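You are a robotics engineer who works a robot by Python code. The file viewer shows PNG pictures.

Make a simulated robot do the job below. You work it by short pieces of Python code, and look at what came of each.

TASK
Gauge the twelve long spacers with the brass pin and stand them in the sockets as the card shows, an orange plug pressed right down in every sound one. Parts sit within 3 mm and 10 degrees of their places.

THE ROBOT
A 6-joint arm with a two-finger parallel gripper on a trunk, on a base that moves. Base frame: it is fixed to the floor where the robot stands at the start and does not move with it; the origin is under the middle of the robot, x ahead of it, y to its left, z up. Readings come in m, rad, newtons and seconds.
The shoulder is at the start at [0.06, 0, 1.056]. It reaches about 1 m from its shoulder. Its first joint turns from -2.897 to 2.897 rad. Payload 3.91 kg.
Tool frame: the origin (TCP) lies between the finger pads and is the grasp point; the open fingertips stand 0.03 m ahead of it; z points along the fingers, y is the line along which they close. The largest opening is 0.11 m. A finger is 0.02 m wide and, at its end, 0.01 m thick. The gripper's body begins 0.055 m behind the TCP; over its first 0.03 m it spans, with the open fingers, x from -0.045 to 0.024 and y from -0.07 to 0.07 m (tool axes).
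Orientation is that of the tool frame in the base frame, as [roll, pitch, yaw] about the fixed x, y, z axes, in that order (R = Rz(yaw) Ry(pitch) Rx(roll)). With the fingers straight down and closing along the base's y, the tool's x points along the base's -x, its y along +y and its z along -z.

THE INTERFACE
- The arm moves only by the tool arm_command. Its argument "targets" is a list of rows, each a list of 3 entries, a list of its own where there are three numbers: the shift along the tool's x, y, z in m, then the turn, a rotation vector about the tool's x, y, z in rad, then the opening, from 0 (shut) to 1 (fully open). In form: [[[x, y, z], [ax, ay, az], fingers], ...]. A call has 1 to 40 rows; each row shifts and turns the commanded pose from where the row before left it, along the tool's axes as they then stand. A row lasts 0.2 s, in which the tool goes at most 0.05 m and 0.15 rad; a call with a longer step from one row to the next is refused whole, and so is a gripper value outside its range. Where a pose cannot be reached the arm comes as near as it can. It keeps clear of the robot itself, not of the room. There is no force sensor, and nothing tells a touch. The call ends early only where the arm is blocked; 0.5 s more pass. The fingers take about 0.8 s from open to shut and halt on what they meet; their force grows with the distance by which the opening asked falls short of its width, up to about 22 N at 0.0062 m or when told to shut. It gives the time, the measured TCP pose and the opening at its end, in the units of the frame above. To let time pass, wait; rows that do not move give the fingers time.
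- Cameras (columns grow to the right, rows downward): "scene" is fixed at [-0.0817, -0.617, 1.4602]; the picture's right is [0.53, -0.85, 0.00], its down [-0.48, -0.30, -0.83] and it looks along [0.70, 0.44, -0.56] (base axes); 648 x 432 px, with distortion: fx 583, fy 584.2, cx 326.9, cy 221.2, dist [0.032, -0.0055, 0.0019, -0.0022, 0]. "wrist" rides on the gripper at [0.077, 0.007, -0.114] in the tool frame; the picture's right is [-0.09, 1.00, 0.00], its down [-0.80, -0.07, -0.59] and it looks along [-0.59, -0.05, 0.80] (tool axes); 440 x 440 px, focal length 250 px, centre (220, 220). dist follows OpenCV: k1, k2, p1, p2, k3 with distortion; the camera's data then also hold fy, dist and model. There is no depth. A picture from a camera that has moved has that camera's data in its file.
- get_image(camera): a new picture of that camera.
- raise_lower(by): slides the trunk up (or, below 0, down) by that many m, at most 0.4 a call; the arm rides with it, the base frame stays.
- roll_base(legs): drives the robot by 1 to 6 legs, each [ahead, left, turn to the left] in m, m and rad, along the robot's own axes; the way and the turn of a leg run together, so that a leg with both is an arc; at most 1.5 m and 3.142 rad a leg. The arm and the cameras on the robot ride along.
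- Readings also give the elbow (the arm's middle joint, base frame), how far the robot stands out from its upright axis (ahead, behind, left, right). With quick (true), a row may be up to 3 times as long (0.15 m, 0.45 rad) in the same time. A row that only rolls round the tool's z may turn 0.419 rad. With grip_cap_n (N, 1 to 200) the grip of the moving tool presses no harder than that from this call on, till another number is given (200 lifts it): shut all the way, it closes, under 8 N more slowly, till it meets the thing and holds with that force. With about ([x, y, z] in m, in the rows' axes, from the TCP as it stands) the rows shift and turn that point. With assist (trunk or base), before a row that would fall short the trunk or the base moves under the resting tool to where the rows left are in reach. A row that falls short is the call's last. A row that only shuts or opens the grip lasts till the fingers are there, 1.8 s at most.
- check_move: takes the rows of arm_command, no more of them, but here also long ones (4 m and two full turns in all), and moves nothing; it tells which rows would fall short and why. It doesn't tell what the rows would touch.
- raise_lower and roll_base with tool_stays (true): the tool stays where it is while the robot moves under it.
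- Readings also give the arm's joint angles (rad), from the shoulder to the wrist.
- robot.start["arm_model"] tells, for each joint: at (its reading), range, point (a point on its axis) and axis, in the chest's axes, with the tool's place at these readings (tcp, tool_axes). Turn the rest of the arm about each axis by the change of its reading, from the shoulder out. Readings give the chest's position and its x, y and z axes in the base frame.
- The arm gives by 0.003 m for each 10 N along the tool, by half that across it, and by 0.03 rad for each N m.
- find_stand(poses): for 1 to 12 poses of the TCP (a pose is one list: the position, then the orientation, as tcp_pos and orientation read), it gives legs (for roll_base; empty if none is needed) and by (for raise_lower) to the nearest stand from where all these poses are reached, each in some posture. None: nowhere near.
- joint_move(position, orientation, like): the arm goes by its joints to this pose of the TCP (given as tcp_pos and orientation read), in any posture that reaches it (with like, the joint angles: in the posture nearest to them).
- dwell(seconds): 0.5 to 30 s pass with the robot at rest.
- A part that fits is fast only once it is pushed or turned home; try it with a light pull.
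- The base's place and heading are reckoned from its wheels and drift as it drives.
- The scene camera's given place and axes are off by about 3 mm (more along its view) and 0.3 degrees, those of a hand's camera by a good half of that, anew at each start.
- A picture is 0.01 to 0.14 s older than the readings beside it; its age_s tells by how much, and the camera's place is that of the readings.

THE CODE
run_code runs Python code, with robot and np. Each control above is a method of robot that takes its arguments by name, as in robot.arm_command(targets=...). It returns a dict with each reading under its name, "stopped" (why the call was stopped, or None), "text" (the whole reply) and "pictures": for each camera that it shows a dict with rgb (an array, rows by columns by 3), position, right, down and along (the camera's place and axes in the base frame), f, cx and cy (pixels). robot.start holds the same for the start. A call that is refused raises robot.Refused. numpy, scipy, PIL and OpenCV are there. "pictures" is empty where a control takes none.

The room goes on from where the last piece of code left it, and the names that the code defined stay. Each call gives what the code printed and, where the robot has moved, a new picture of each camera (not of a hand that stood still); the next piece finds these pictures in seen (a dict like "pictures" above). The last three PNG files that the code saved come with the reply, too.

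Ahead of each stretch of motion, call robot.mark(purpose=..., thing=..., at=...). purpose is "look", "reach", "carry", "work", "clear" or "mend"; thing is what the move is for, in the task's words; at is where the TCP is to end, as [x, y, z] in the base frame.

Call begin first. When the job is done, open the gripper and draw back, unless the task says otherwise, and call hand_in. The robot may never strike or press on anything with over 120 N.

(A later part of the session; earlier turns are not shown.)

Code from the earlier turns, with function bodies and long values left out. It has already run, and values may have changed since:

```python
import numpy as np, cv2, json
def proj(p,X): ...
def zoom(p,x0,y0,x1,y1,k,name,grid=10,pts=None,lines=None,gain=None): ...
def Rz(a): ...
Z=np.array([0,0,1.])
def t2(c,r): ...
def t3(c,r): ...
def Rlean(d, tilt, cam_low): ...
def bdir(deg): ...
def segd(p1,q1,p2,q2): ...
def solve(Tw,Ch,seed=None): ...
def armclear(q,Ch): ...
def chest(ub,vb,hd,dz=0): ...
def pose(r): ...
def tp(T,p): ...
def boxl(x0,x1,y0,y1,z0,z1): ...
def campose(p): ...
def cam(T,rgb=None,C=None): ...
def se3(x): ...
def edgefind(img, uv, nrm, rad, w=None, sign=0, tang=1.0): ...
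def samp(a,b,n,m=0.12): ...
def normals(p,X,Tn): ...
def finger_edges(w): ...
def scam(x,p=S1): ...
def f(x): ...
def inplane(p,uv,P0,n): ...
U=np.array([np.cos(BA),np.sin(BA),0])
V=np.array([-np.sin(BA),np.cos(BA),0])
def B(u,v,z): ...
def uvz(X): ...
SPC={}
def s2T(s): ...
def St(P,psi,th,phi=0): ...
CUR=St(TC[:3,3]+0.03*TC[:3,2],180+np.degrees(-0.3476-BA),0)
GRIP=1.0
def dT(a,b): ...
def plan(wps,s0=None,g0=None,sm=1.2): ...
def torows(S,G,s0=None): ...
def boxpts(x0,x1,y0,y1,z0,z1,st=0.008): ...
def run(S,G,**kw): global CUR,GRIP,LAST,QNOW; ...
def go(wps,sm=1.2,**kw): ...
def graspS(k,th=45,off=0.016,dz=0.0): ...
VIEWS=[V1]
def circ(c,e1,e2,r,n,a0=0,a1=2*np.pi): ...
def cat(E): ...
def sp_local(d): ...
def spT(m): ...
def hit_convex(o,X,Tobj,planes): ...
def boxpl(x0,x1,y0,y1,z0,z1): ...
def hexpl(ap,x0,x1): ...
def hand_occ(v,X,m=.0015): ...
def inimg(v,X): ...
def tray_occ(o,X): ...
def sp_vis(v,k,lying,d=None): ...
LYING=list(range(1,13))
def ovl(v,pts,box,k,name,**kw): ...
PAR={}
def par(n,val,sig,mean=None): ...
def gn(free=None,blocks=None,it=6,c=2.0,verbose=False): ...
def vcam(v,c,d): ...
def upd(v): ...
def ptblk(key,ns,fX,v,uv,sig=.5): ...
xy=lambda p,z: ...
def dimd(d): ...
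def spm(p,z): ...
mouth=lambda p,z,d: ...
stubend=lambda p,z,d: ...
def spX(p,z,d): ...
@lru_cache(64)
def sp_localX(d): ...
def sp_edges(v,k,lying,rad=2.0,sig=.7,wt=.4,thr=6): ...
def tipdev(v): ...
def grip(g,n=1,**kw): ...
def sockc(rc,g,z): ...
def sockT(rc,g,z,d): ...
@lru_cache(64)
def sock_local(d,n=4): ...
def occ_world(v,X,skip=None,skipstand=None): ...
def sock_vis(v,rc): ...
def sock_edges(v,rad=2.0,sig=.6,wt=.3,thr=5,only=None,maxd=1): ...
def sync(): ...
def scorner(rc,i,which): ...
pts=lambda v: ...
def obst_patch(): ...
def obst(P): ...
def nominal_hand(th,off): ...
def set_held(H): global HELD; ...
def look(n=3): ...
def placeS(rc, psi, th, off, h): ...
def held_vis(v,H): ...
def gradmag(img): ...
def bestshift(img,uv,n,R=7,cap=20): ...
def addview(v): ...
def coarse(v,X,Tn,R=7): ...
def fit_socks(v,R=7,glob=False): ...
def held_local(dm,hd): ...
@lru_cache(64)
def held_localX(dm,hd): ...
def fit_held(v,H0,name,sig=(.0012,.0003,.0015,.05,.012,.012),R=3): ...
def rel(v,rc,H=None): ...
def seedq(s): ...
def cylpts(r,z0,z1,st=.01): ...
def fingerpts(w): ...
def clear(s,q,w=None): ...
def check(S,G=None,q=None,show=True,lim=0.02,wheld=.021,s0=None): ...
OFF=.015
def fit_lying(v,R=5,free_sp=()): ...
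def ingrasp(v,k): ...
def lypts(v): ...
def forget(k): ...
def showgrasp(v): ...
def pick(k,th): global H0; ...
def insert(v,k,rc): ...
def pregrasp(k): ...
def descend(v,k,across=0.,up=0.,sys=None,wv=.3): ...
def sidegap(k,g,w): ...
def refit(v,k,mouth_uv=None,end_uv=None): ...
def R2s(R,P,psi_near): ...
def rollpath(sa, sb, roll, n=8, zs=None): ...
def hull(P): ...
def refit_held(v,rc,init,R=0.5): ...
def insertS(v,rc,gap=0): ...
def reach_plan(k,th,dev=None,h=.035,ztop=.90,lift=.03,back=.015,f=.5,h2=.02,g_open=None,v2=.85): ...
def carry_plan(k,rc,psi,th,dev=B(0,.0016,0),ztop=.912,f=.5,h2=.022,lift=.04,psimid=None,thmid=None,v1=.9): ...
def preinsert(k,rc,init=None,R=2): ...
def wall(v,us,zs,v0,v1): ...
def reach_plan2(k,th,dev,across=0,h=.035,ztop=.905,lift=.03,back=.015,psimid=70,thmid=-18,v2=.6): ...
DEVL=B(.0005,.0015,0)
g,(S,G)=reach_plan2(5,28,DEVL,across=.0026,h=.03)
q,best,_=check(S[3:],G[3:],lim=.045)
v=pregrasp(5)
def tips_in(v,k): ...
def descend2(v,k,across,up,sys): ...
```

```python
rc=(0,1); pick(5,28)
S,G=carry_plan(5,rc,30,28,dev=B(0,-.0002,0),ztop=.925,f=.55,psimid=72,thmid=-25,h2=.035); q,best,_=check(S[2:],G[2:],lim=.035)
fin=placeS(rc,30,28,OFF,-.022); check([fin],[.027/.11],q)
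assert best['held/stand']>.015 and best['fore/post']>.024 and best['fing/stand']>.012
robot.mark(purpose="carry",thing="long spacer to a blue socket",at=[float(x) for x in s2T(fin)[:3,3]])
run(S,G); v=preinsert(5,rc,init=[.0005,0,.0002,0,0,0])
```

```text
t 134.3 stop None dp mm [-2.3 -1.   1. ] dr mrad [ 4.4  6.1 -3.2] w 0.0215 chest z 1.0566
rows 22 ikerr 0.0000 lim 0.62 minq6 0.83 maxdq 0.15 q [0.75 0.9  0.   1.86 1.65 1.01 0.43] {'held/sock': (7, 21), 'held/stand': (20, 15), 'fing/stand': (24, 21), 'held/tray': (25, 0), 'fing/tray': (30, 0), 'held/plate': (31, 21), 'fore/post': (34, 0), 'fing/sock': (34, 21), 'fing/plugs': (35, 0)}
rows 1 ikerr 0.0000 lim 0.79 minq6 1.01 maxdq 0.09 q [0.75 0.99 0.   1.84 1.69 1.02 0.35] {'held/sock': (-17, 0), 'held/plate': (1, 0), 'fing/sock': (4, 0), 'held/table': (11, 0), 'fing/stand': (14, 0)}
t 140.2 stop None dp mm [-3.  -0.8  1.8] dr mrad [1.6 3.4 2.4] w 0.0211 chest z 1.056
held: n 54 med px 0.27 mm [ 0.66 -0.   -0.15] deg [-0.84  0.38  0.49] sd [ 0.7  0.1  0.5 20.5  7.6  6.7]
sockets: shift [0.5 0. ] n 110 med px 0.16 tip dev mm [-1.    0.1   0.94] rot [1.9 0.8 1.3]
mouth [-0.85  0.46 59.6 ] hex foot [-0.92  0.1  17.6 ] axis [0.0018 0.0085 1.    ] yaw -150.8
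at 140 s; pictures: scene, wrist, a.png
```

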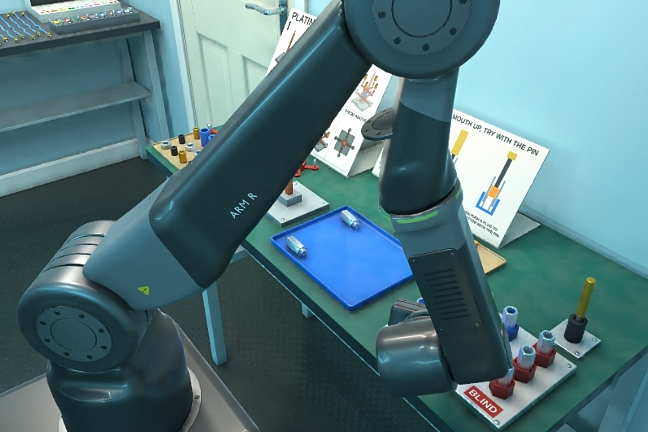

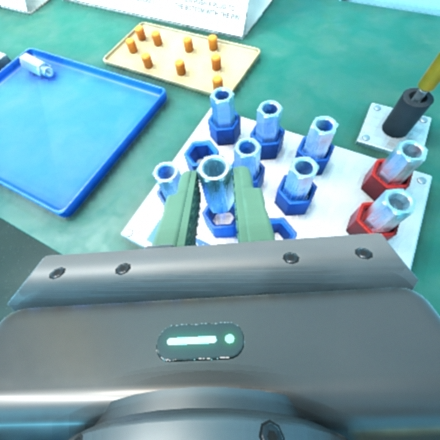

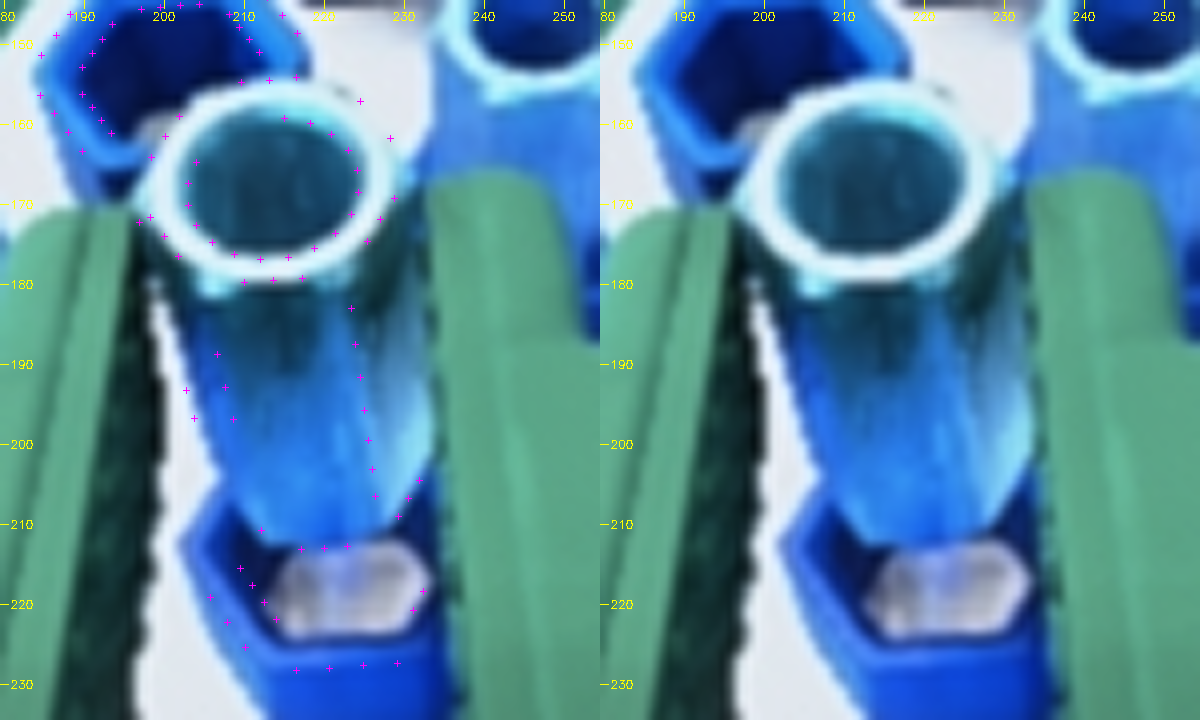

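```python
insert(v,5,rc)
DEVL=B(-.0003,.001,-.0005)
g,(S,G)=reach_plan2(4,22,DEVL,across=-.0016,h=.03,lift=.045,back=.015,ztop=.915,v2=.5); q,best,_=check(S[3:],G[3:],lim=.045); check([g],[GRIP],q,lim=.045)
```

```text
t 141.8 stop None dp mm [-3.3 -0.9  2. ] dr mrad [ 3.9 -3.4  0.8] w 0.0211 chest z 1.0561
sockets: shift [0.5 0.5] n 140 med px 0.14 tip dev mm [-2.27  0.32  2.1 ] rot [1.7 3.8 2. ]
seated: mouth [-1.26  0.42 29.91] foot [ -1.23   0.15 -12.08]
t 142.5 stop None dp mm [-2.7 -0.1  0.2] dr mrad [-1.7  2.6  0.2] w 0.0272 chest z 1.0559
rows 19 ikerr 0.0000 lim 0.39 minq6 0.68 maxdq 0.23 q [-0.78  0.9   0.    1.59 -0.31  0.97  2.61] {'fing/lying': (17, 18), 'fing/stand': (23, 0), 'fing/tray': (24, 18), 'cam/post': (39, 15), 'fing/table': (40, 18)}
rows 1 ikerr 0.0000 lim 0.37 minq6 0.91 maxdq 0.06 q [-0.78  0.96  0.    1.59 -0.33  0.91  2.64] {'fing/tray': (-6, 0), 'fing/lying': (1, 0), 'fing/table': (10, 0), 'fore/post': (32, 0), 'cam/post': (42, 0)}
at 143 s; pictures: scene, wrist
```

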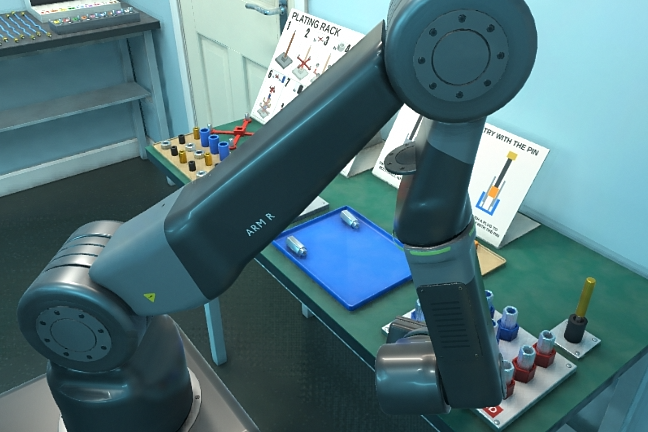

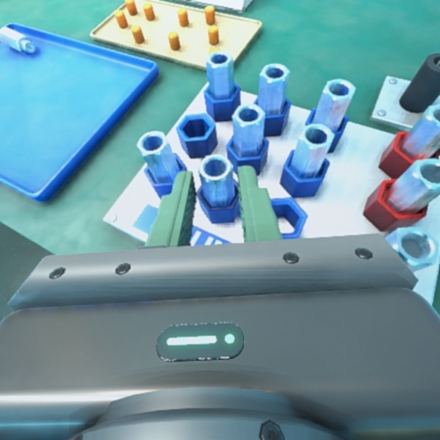

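```python
robot.mark(purpose="reach",thing="long spacer",at=[float(x) for x in s2T(g)[:3,3]])
run(S,G); v=pregrasp(4)
zoom(v,150,80,270,220,8,'b.png',lines=wall(v,[.5983,.5953],[.814,.814],0.0,.17),pts=lypts(v),gain=1.3)
```

```text
t 147.8 stop None dp mm [-1.4  0.6 -0. ] dr mrad [ 3.   0.4 -3.6] w 0.0272 chest z 1.0576
lying: shift [-1.  4.] n 126 tip dev mm [ 1.2   2.11 -1.21] rot [-0.   0.9  2. ]
tips in spacer frame (along, across, up) mm [-13.8  -3.1  29.3] yaw err deg -0.1
at 148 s; pictures: scene, wrist, a.png, b.png
```

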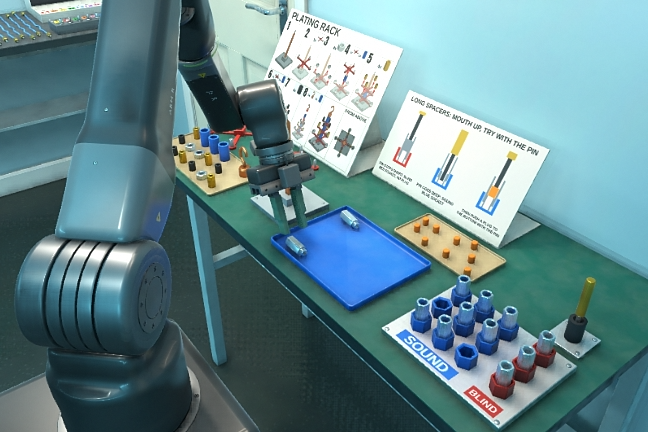

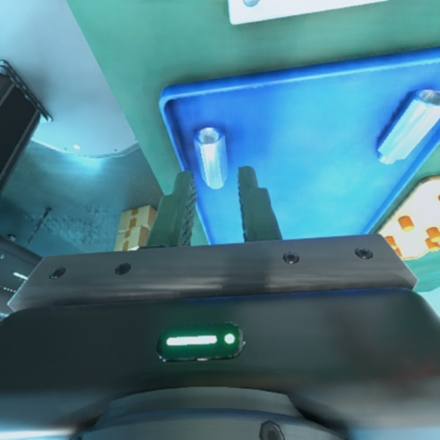

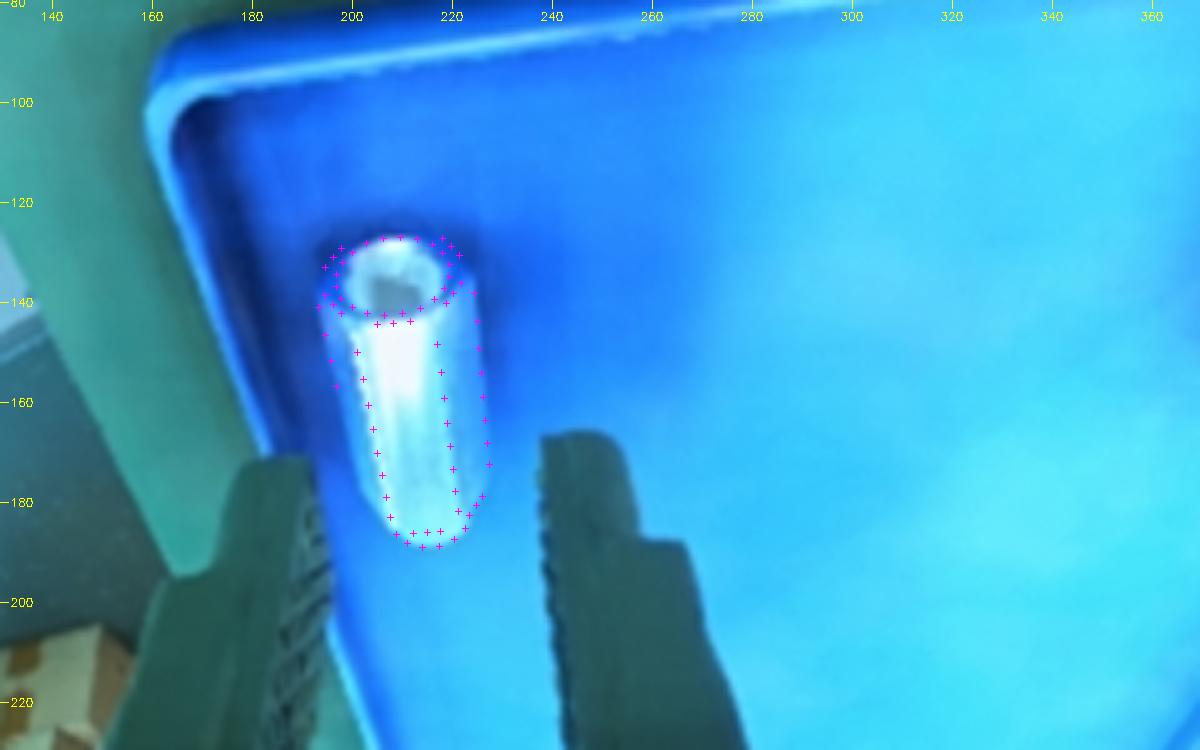

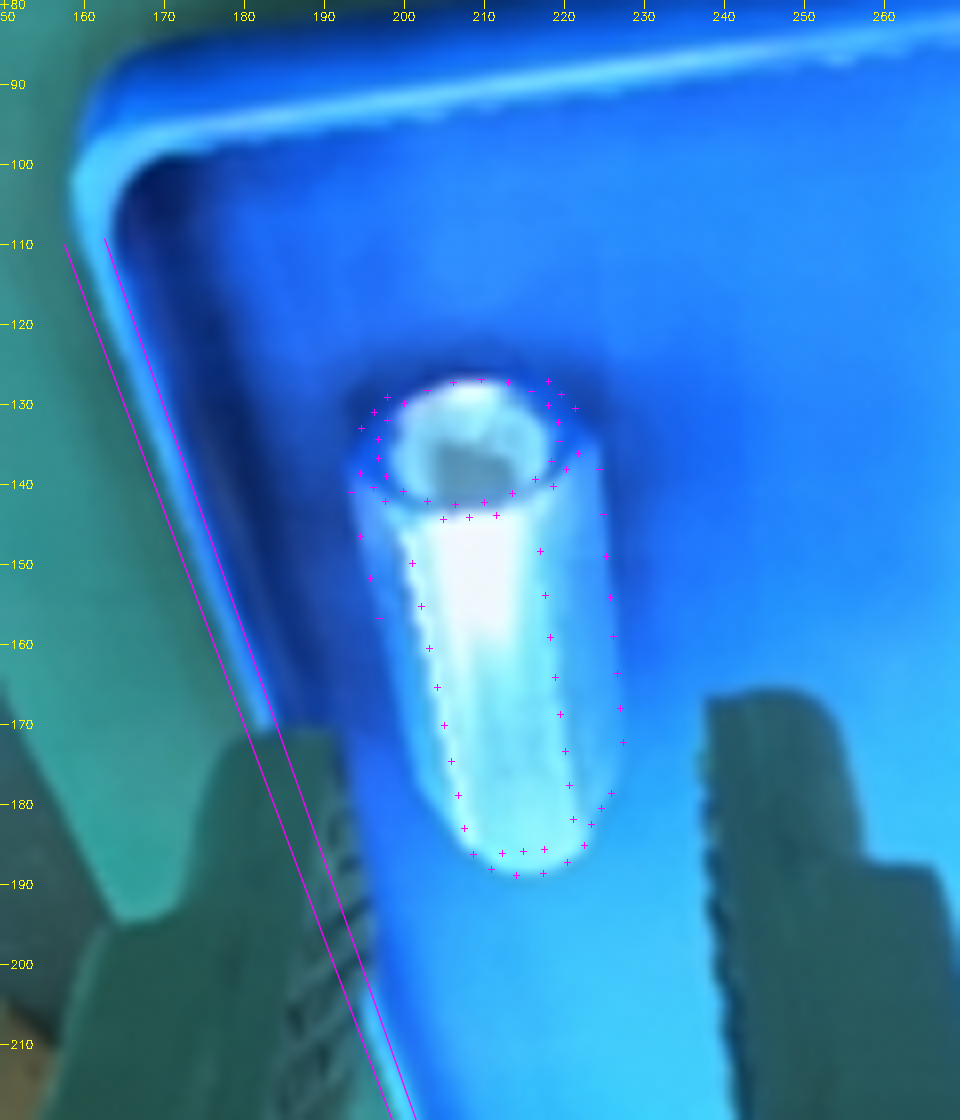

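```python
w=descend2(v,4,-.0022,-.001,B(.0007,.0015,-.0008))
```

```text
t 148.9 stop None dp mm [-0.7 -0.3  1.4] dr mrad [ 2.1  2.3 -3.4] w 0.0272 chest z 1.0576
lying: shift [-0.5 -3. ] n 102 tip dev mm [ 1.32  0.21 -0.05] rot [-1.  -0.5  3.9]
tips in spacer frame (along, across, up) mm [-16.9  -2.6  10. ] yaw err deg -0.3
t 150.1 stop None dp mm [-1.7 -0.7  1.4] dr mrad [ 7.   0.3 -2.6] w 0.027 chest z 1.0575
lying: shift [ 0.5 -1. ] n 95 tip dev mm [0.81 0.38 0.85] rot [-2.6  0.   2.4]
tips in spacer frame (along, across, up) mm [-15.1  -1.7  -0.1] yaw err deg -0.2
at 150 s; pictures: scene, wrist, a.png, b.png
```

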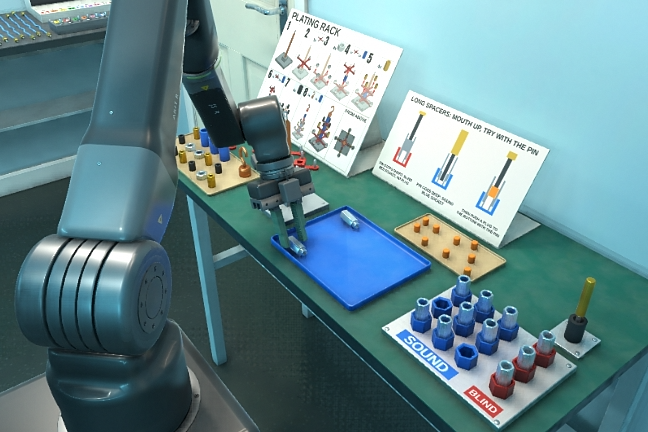

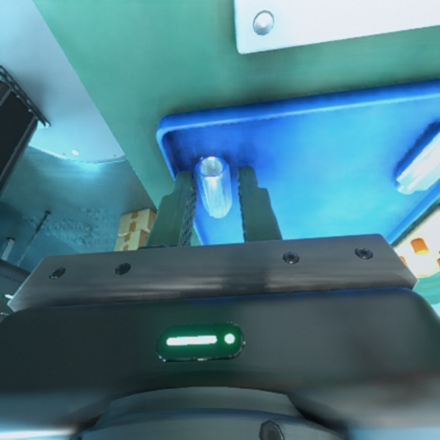

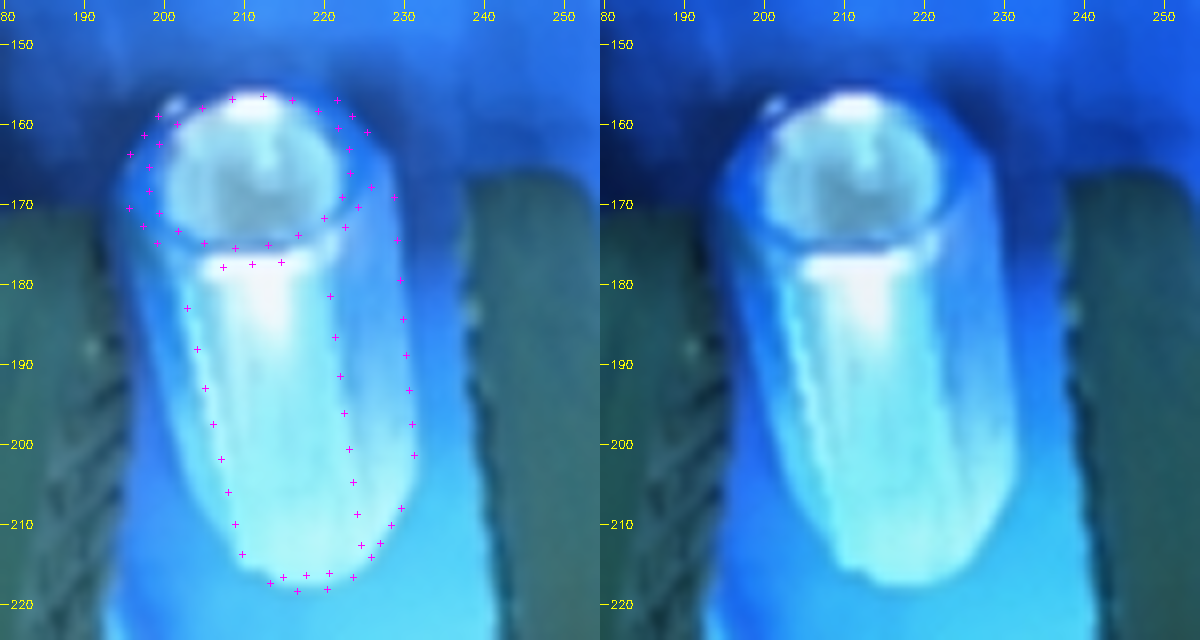

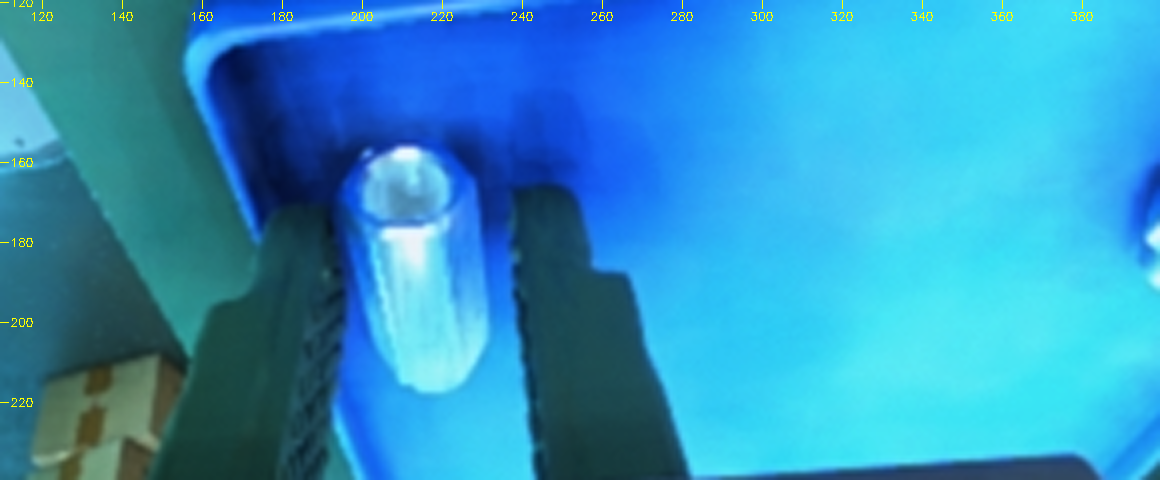

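```python
rc=(0,2); pick(4,22)
S,G=carry_plan(4,rc,30,22,dev=B(-.001,0,.001),ztop=.93,f=.62,psimid=68,thmid=-32,h2=.04); q,best,_=check(S[2:],G[2:],lim=.04)
fin=placeS(rc,30,22,OFF,-.021); check([fin],[.027/.11],q,lim=.04)
print(robot.check_move(targets=torows(S,G))['text'])
assert best['held/stand']>.015 and best['fore/post']>.024 and best['fing/stand']>.012
robot.mark(purpose="carry",thing="long spacer to a blue socket",at=[float(x) for x in s2T(fin)[:3,3]])
run(S,G); v=preinsert(4,rc,init=[0,0,.0002,0,0,0])
```

```text
t 150.8 stop None dp mm [-1.6 -0.8  1.5] dr mrad [ 7.   0.3 -2.6] w 0.0213 chest z 1.0576
rows 22 ikerr 0.0000 lim 0.36 minq6 0.67 maxdq 0.23 q [0.85 0.98 0.   1.76 1.59 1.14 0.44] {'held/sock': (6, 21), 'held/stand': (22, 19), 'fing/stand': (23, 21), 'held/tray': (23, 0), 'fing/tray': (29, 0), 'held/plate': (30, 21), 'fing/sock': (32, 21), 'held/table': (39, 0)}
rows 1 ikerr 0.0000 lim 0.86 minq6 1.14 maxdq 0.08 q [0.86 1.06 0.   1.74 1.61 1.15 0.37] {'held/sock': (-17, 0), 'held/plate': (2, 0), 'fing/sock': (4, 0), 'held/table': (12, 0), 'fing/stand': (15, 0), 'held/stand': (23, 0), 'back/plate': (27, 0), 'fing/plate': (28, 0), 'back/table': (38, 0), 'fing/table': (38, 0)}
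every row is in reach
t 156.7 stop None dp mm [-1.5 -1.1  0.6] dr mrad [4.5 2.4 5.2] w 0.0211 chest z 1.0564
held: n 58 med px 0.33 mm [-0.53  0.1   0.28] deg [-0.97  0.46 -0.72] sd [ 0.7  0.1  0.6 20.   7.8  5.8]
sockets: shift [ 0.  -0.5] n 104 med px 0.16 tip dev mm [-0.73  0.12 -0.09] rot [ 1.  -0.3  0.9]
mouth [ 0.14 -0.02 56.39] hex foot [-0.45  0.3  14.39] axis [ 0.014  -0.0078  0.9999] yaw -150.9
at 157 s; pictures: scene, wrist, a.png
```

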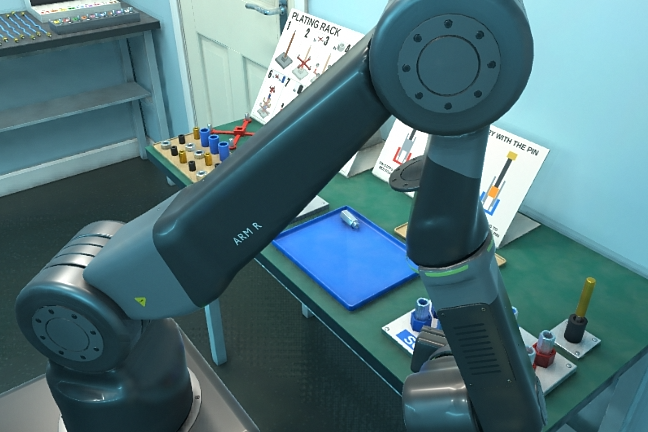

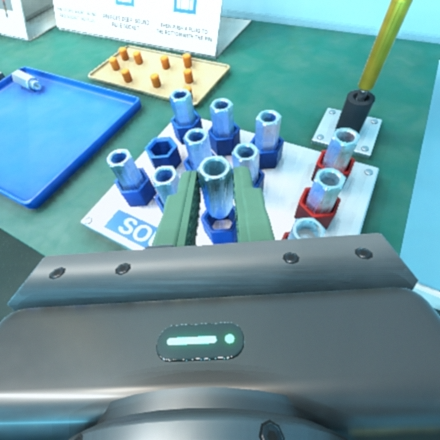

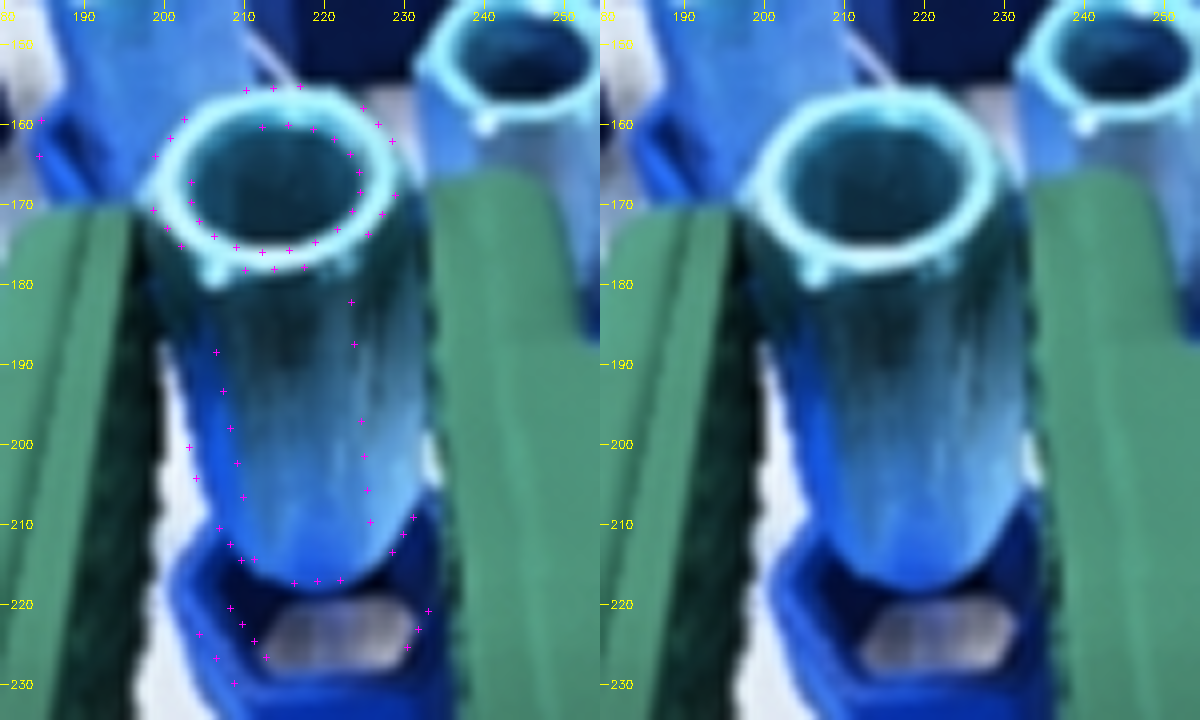

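```python
def insertS(v,rc,gap=0):
    m,b,ax,yaw=rel(v,rc); e=(m*0.35+b*0.65)*1e-3
    s1=CUR.copy(); s1[:3]-=e[0]*U+e[1]*V; s1[2]-=max(0,m[2]*1e-3-.05-.002)
    s2=s1.copy(); s2[2]=CUR[2]-(m[2]*1e-3-0.7*tipdev(v)[2]+.0002-.0285)
    return s1,s2
insert(v,4,rc)
g,(S,G)=reach_plan2(1,0,B(0,.001,0),across=.0015,h=.03,lift=.045,back=.015,ztop=.92,v2=.5,psimid=65,thmid=-35); q,best,_=check(S[3:],G[3:],lim=.05); check([g],[GRIP],q,lim=.05)
```

```text
t 158.1 stop None dp mm [-0.8  0.6  2.1] dr mrad [ 6.8 -3.2  7.4] w 0.0211 chest z 1.0565
sockets: shift [1.  1.5] n 131 med px 0.23 tip dev mm [-0.68  0.87  1.1 ] rot [1.9 2.6 1.2]
seated: mouth [ 0.4   0.51 29.43] foot [ -0.09   0.92 -12.57]
t 159.1 stop None dp mm [-1.   0.2 -0.5] dr mrad [-0.1  2.1  3. ] w 0.0274 chest z 1.0564
rows 19 ikerr 0.0000 lim 0.79 minq6 0.75 maxdq 0.17 q [-0.53  0.96  0.    1.3  -0.    0.89  2.21] {'fing/lying': (20, 18), 'fing/stand': (23, 0), 'fing/tray': (27, 18), 'fing/table': (43, 18), 'fore/post': (46, 18)}
rows 1 ikerr 0.0000 lim 0.79 minq6 0.83 maxdq 0.05 q [-0.53  1.01  0.    1.3  -0.    0.83  2.21] {'fing/tray': (-3, 0), 'fing/lying': (2, 0), 'fing/table': (13, 0), 'fore/post': (35, 0)}
at 159 s; pictures: scene, wrist
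```

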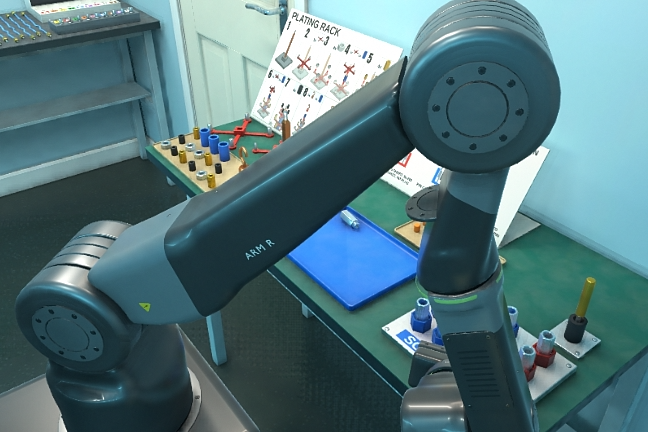

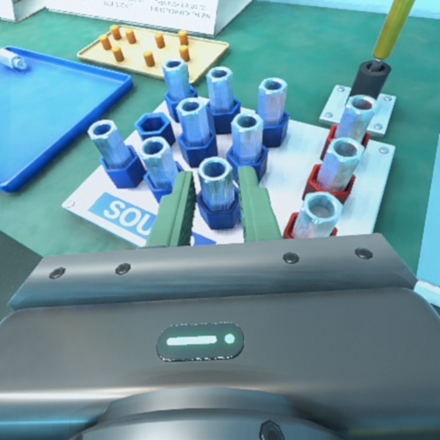

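```python
robot.mark(purpose="reach",thing="last long spacer, beside the rack post",at=[float(x) for x in s2T(g)[:3,3]])
run(S,G); v=pregrasp(1)
zoom(v,170,90,290,230,8,'b.png',lines=wall(v,[.7805,.7835],[.814,.814],0.05,.17),pts=lypts(v),gain=1.3)
```

```text
t 164.4 stop None dp mm [-1.   1.9  0.5] dr mrad [ 4.4  3.1 -1.7] w 0.0274 chest z 1.0557
lying: shift [0.5 3. ] n 82 tip dev mm [0.08 2.71 0.21] rot [-0.   1.  -0.7]
tips in spacer frame (along, across, up) mm [-13.3   1.6  30.2] yaw err deg 0.1
at 164 s; pictures: scene, wrist, a.png, b.png
```

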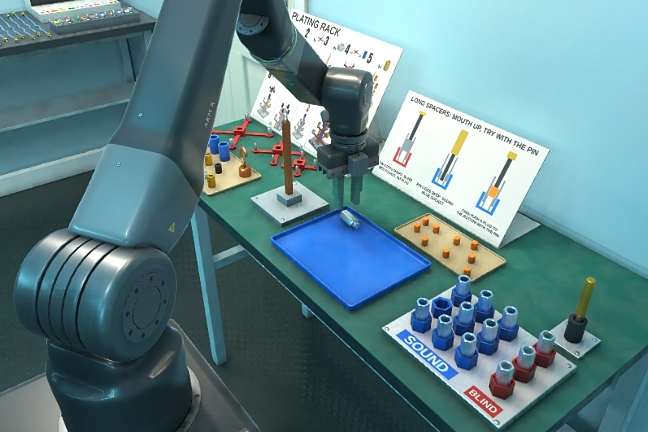

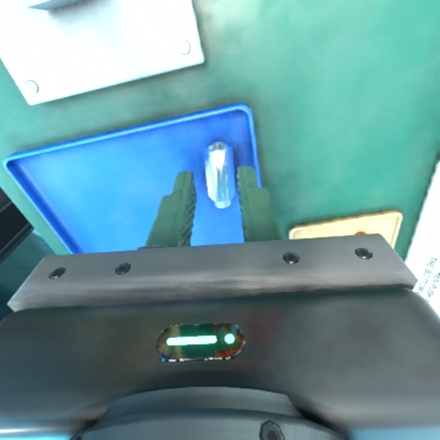

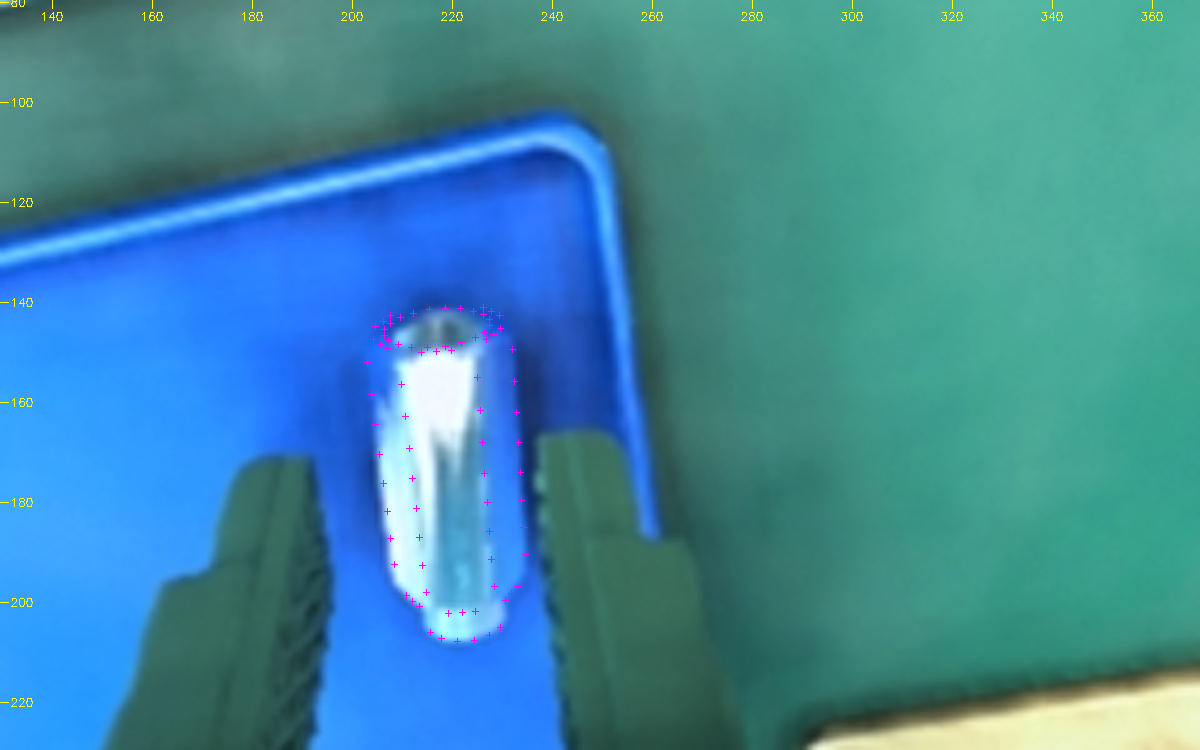

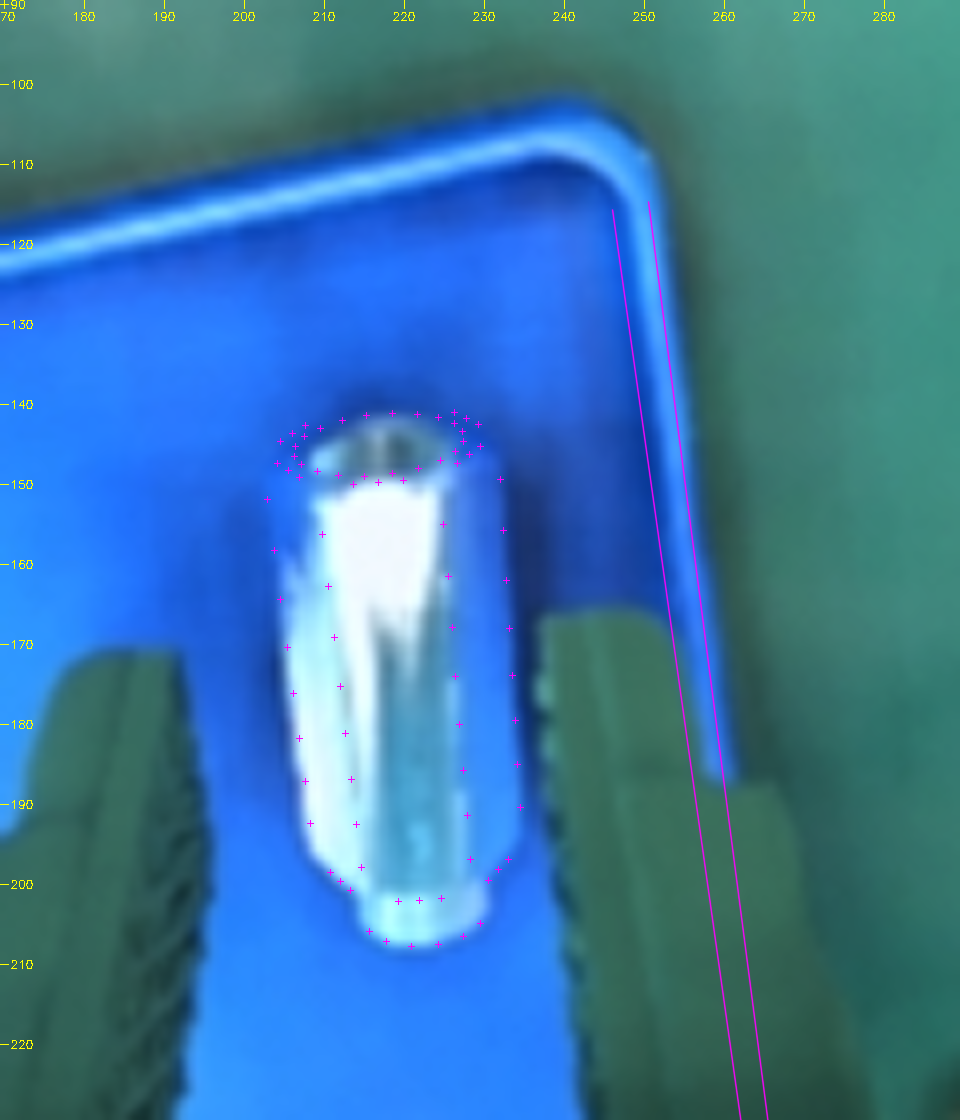

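```python
w=descend(v,1,across=.001,up=-.003,sys=B(0,.0015,.0003),wv=.5)
PN=B(.68,-.015,.8124); s_=St(PN,90,45); check([s_],[GRIP],seedq(s_),lim=.07)
```

```text
t 165.9 stop None dp mm [-1.6 -0.9  0.4] dr mrad [ 4.4  3.1 -1.7] w 0.0274 chest z 1.0557
lying: shift [ 0. -3.] n 82 tip dev mm [-0.31  0.32  1.29] rot [-0.  -1.   0.5]
tips in spacer frame (along, across, up) mm [-17.1   1.1  -2. ] yaw err deg 0.0
rows 1 ikerr 0.0000 lim 0.29 minq6 1.10 maxdq 0.00 q [-0.59  1.08  0.    1.6  -0.72  1.1   2.71] {'fing/tray': (-10, 0), 'fing/table': (6, 0), 'cam/tray': (32, 0), 'body/tray': (39, 0), 'cam/table': (48, 0), 'cam/lying': (49, 0), 'body/lying': (50, 0), 'body/table': (55, 0), 'cam/rack': (58, 0), 'fore/post': (63, 0), 'neck/tray': (63, 0), 'body/plugs': (69, 0)}
at 166 s; pictures: scene, wrist, a.png, b.png
```

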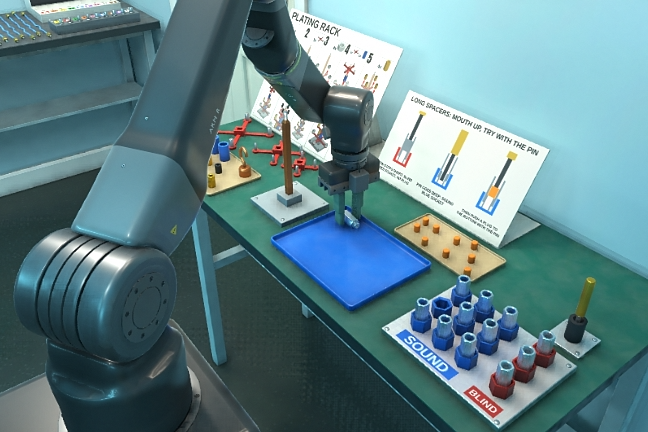

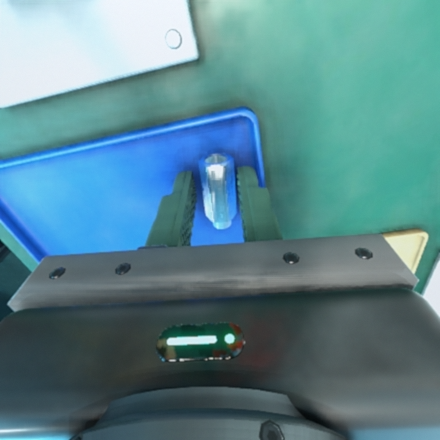

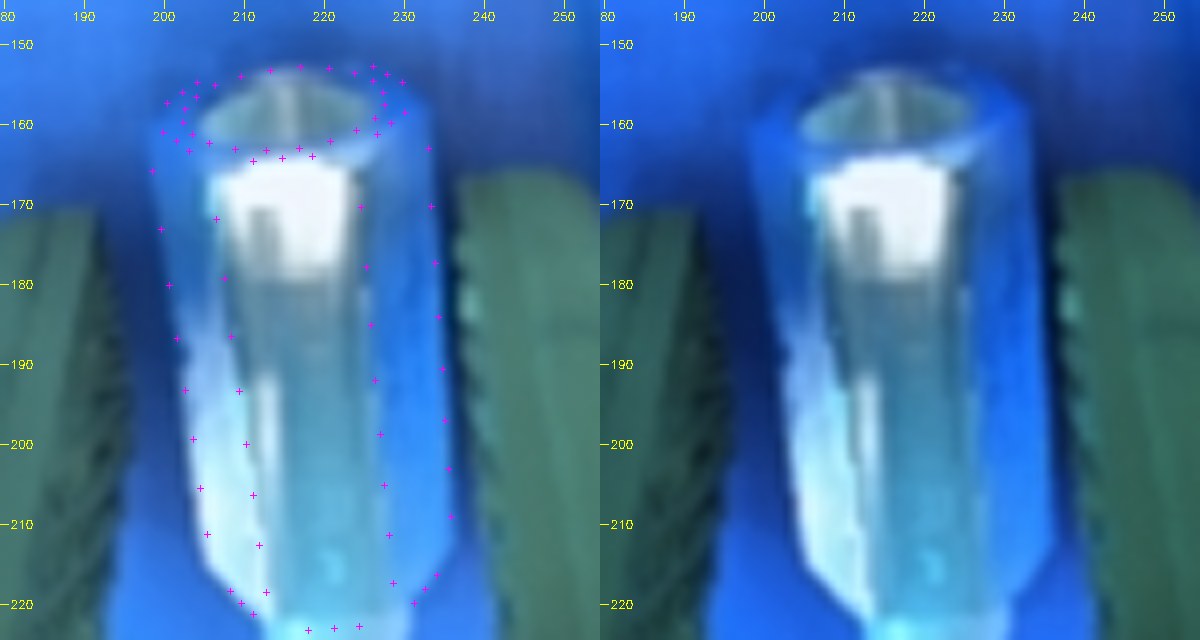

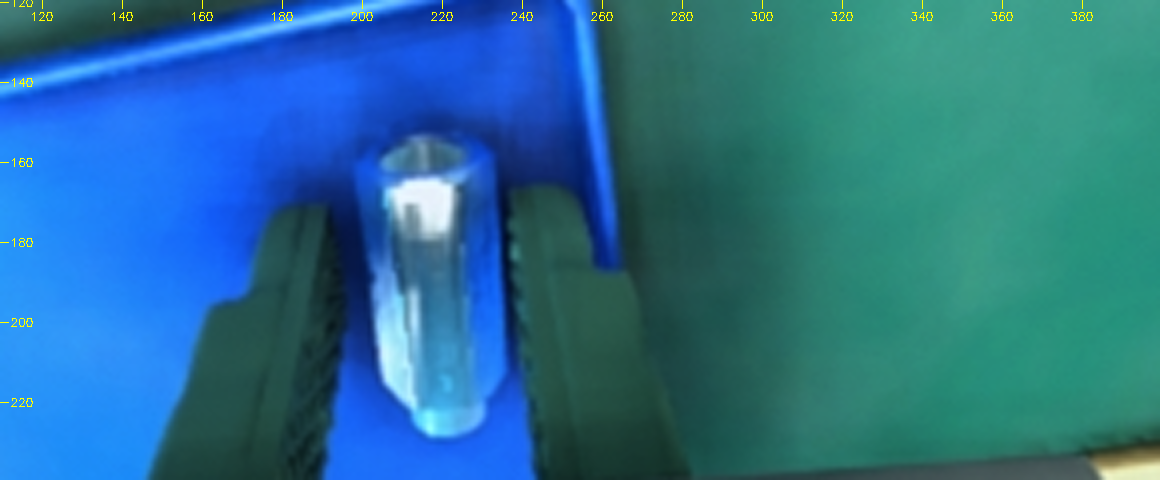

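```python
pick(1,0); set_held(None)
s0=CUR.copy(); dn=St(B(.68,-.015,s0[2]+.0003),90,0); a=s0.copy(); a[2]+=.018; b=dn.copy(); b[2]+=.016
robot.mark(purpose="carry",thing="last long spacer, away from the rack post",at=[float(x) for x in s2T(dn)[:3,3]])
go([(a,.3),(b,.7),(dn,.2)],sm=1.0)
grip(.033/.11)
LYING.append(1); m=dn[:3]+.0171*V+B(-.0003,.0008,0); par('sp1',[m[0],m[1],90],[.003,.003,3]); sync()
g=graspS(1,45,OFF); g[:3]-=B(.0003,.0012,.0002); g[2]+=.001; m_=g.copy(); m_[2]+=.006; m_[4]=38; a=CUR.copy(); a[2]+=.007; a[4]=8
robot.mark(purpose="reach",thing="last long spacer",at=[float(x) for x in s2T(g)[:3,3]])
go([(a,.6),(m_,.7),(g,.4)])
v=look(); fit_lying(v); ingrasp(v,1); showgrasp(v)
```

```text
t 166.6 stop None dp mm [-1.3 -0.9  0.4] dr mrad [ 2.4  3.3 -1.7] w 0.0212 chest z 1.0557
t 169.2 stop None dp mm [-3.2  0.9  1.2] dr mrad [ 4.   5.6 -2.6] w 0.0212 chest z 1.0557
t 170.0 stop None dp mm [-2.3 -0.2  1.7] dr mrad [ 2.   6.6 -3.6] w 0.0332 chest z 1.0557
t 172.5 stop None dp mm [-1.2  1.   0.8] dr mrad [-0.6 -0.4 -3.2] w 0.0332 chest z 1.0557
lying: shift [-1.  1.] n 33 tip dev mm [ 0.1  -0.   -0.84] rot [-0.1 -0.   0.2]
tips in spacer frame (along, across, up) mm [-16.2  -0.1  -0. ] yaw err deg -0.9
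at 173 s; pictures: scene, wrist, a.png, b.png
```

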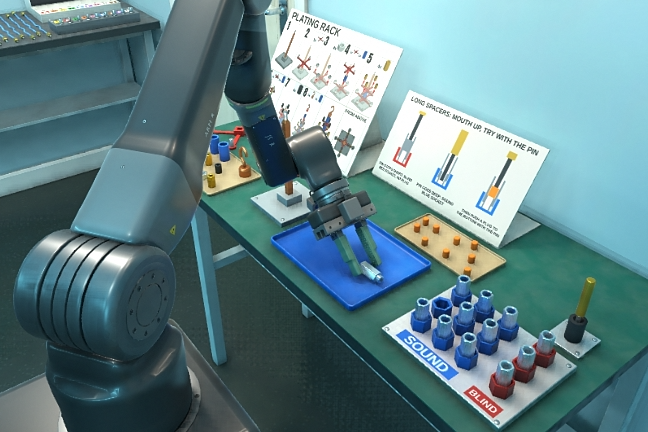

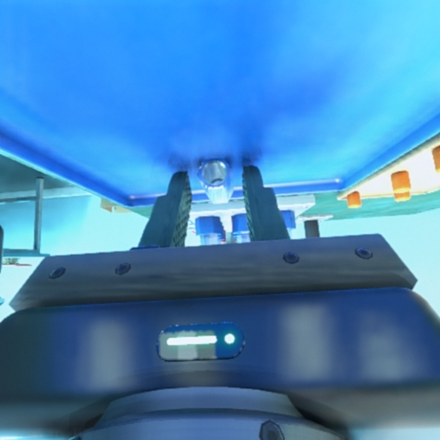

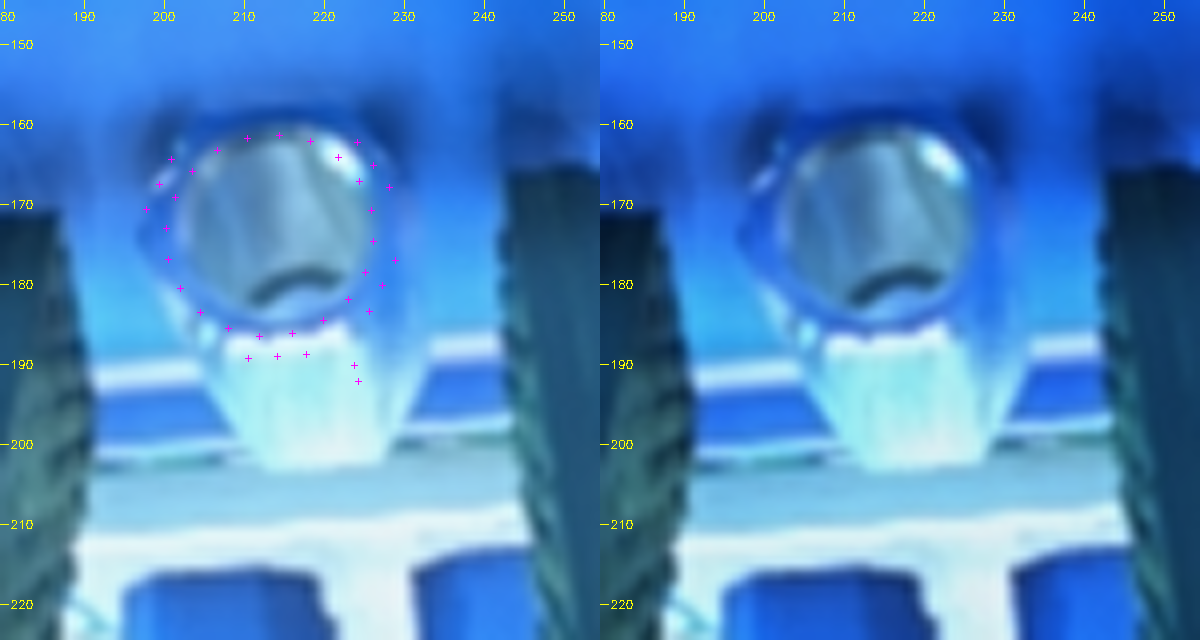

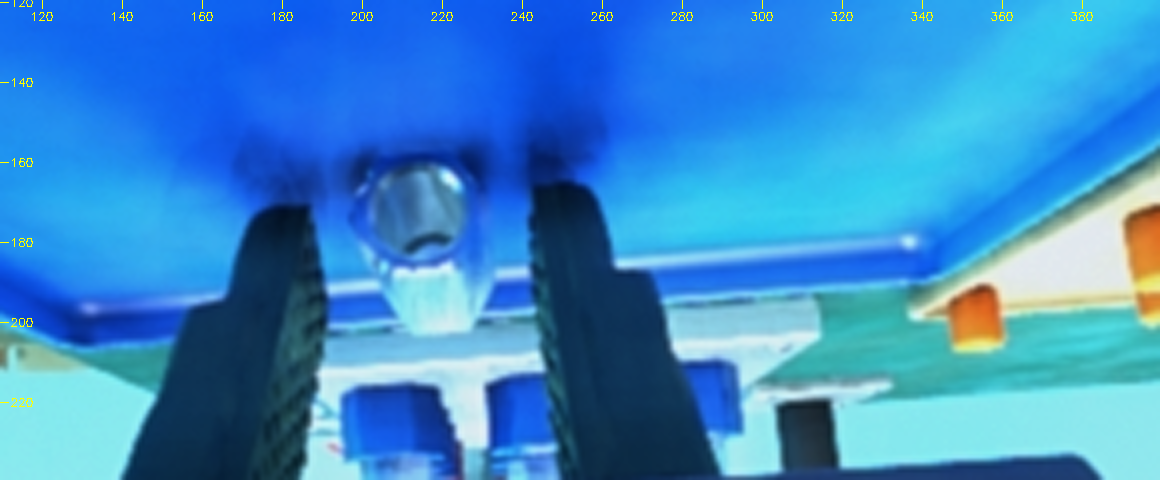

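```python
rc=(1,0); pick(1,45)
S,G=carry_plan(1,rc,90,45,dev=B(-.0003,.0003,0),ztop=.915,f=.55,h2=.035); q,best,_=check(S[2:],G[2:],lim=.035)
fin=placeS(rc,90,45,OFF,-.021); check([fin],[.027/.11],q,lim=.03)
assert best['held/stand']>.015 and best['fing/stand']>.012
robot.mark(purpose="carry",thing="long spacer to a blue socket",at=[float(x) for x in s2T(fin)[:3,3]])
run(S,G); v=preinsert(1,rc,init=[0,0,-.0003,0,0,0])
```

```text
t 173.3 stop None dp mm [-1.1  1.1  1.2] dr mrad [-4.6  0.4 -3. ] w 0.0213 chest z 1.0557
rows 18 ikerr 0.0000 lim 0.29 minq6 0.81 maxdq 0.21 q [0.38 0.95 0.   1.34 0.75 1.3  0.82] {'held/sock': (7, 17), 'fing/stand': (18, 17), 'held/stand': (26, 16), 'held/tray': (26, 0), 'fing/tray': (28, 0), 'held/plate': (31, 17)}
rows 1 ikerr 0.0000 lim 0.71 minq6 1.26 maxdq 0.06 q [0.38 1.   0.   1.34 0.76 1.26 0.78] {'held/sock': (-17, 0), 'held/plate': (2, 0), 'fing/sock': (6, 0), 'fing/stand': (10, 0), 'held/table': (12, 0), 'back/stand': (15, 0), 'held/stand': (26, 0), 'body/stand': (28, 0), 'fing/plate': (30, 0)}
t 178.4 stop None dp mm [-0.9 -1.2  0.6] dr mrad [ 0.6 -1.1 -0.7] w 0.0213 chest z 1.0561
held: n 47 med px 0.29 mm [ 1.08 -0.06 -0.65] deg [ 3.11 -0.57  0.15] sd [ 0.9  0.1  0.3 24.3  7.6  8.4]
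sockets: shift [0.  1.5] n 20 med px 0.40 tip dev mm [-0.04 -0.38  0.46] rot [-0.4 -0.1  0.6]
mouth [ 0.29 -0.13 59.54] hex foot [ 0.38  0.28 17.54] axis [-0.0022 -0.0098  0.9999] yaw -86.9
at 178 s; pictures: scene, wrist, a.png
```

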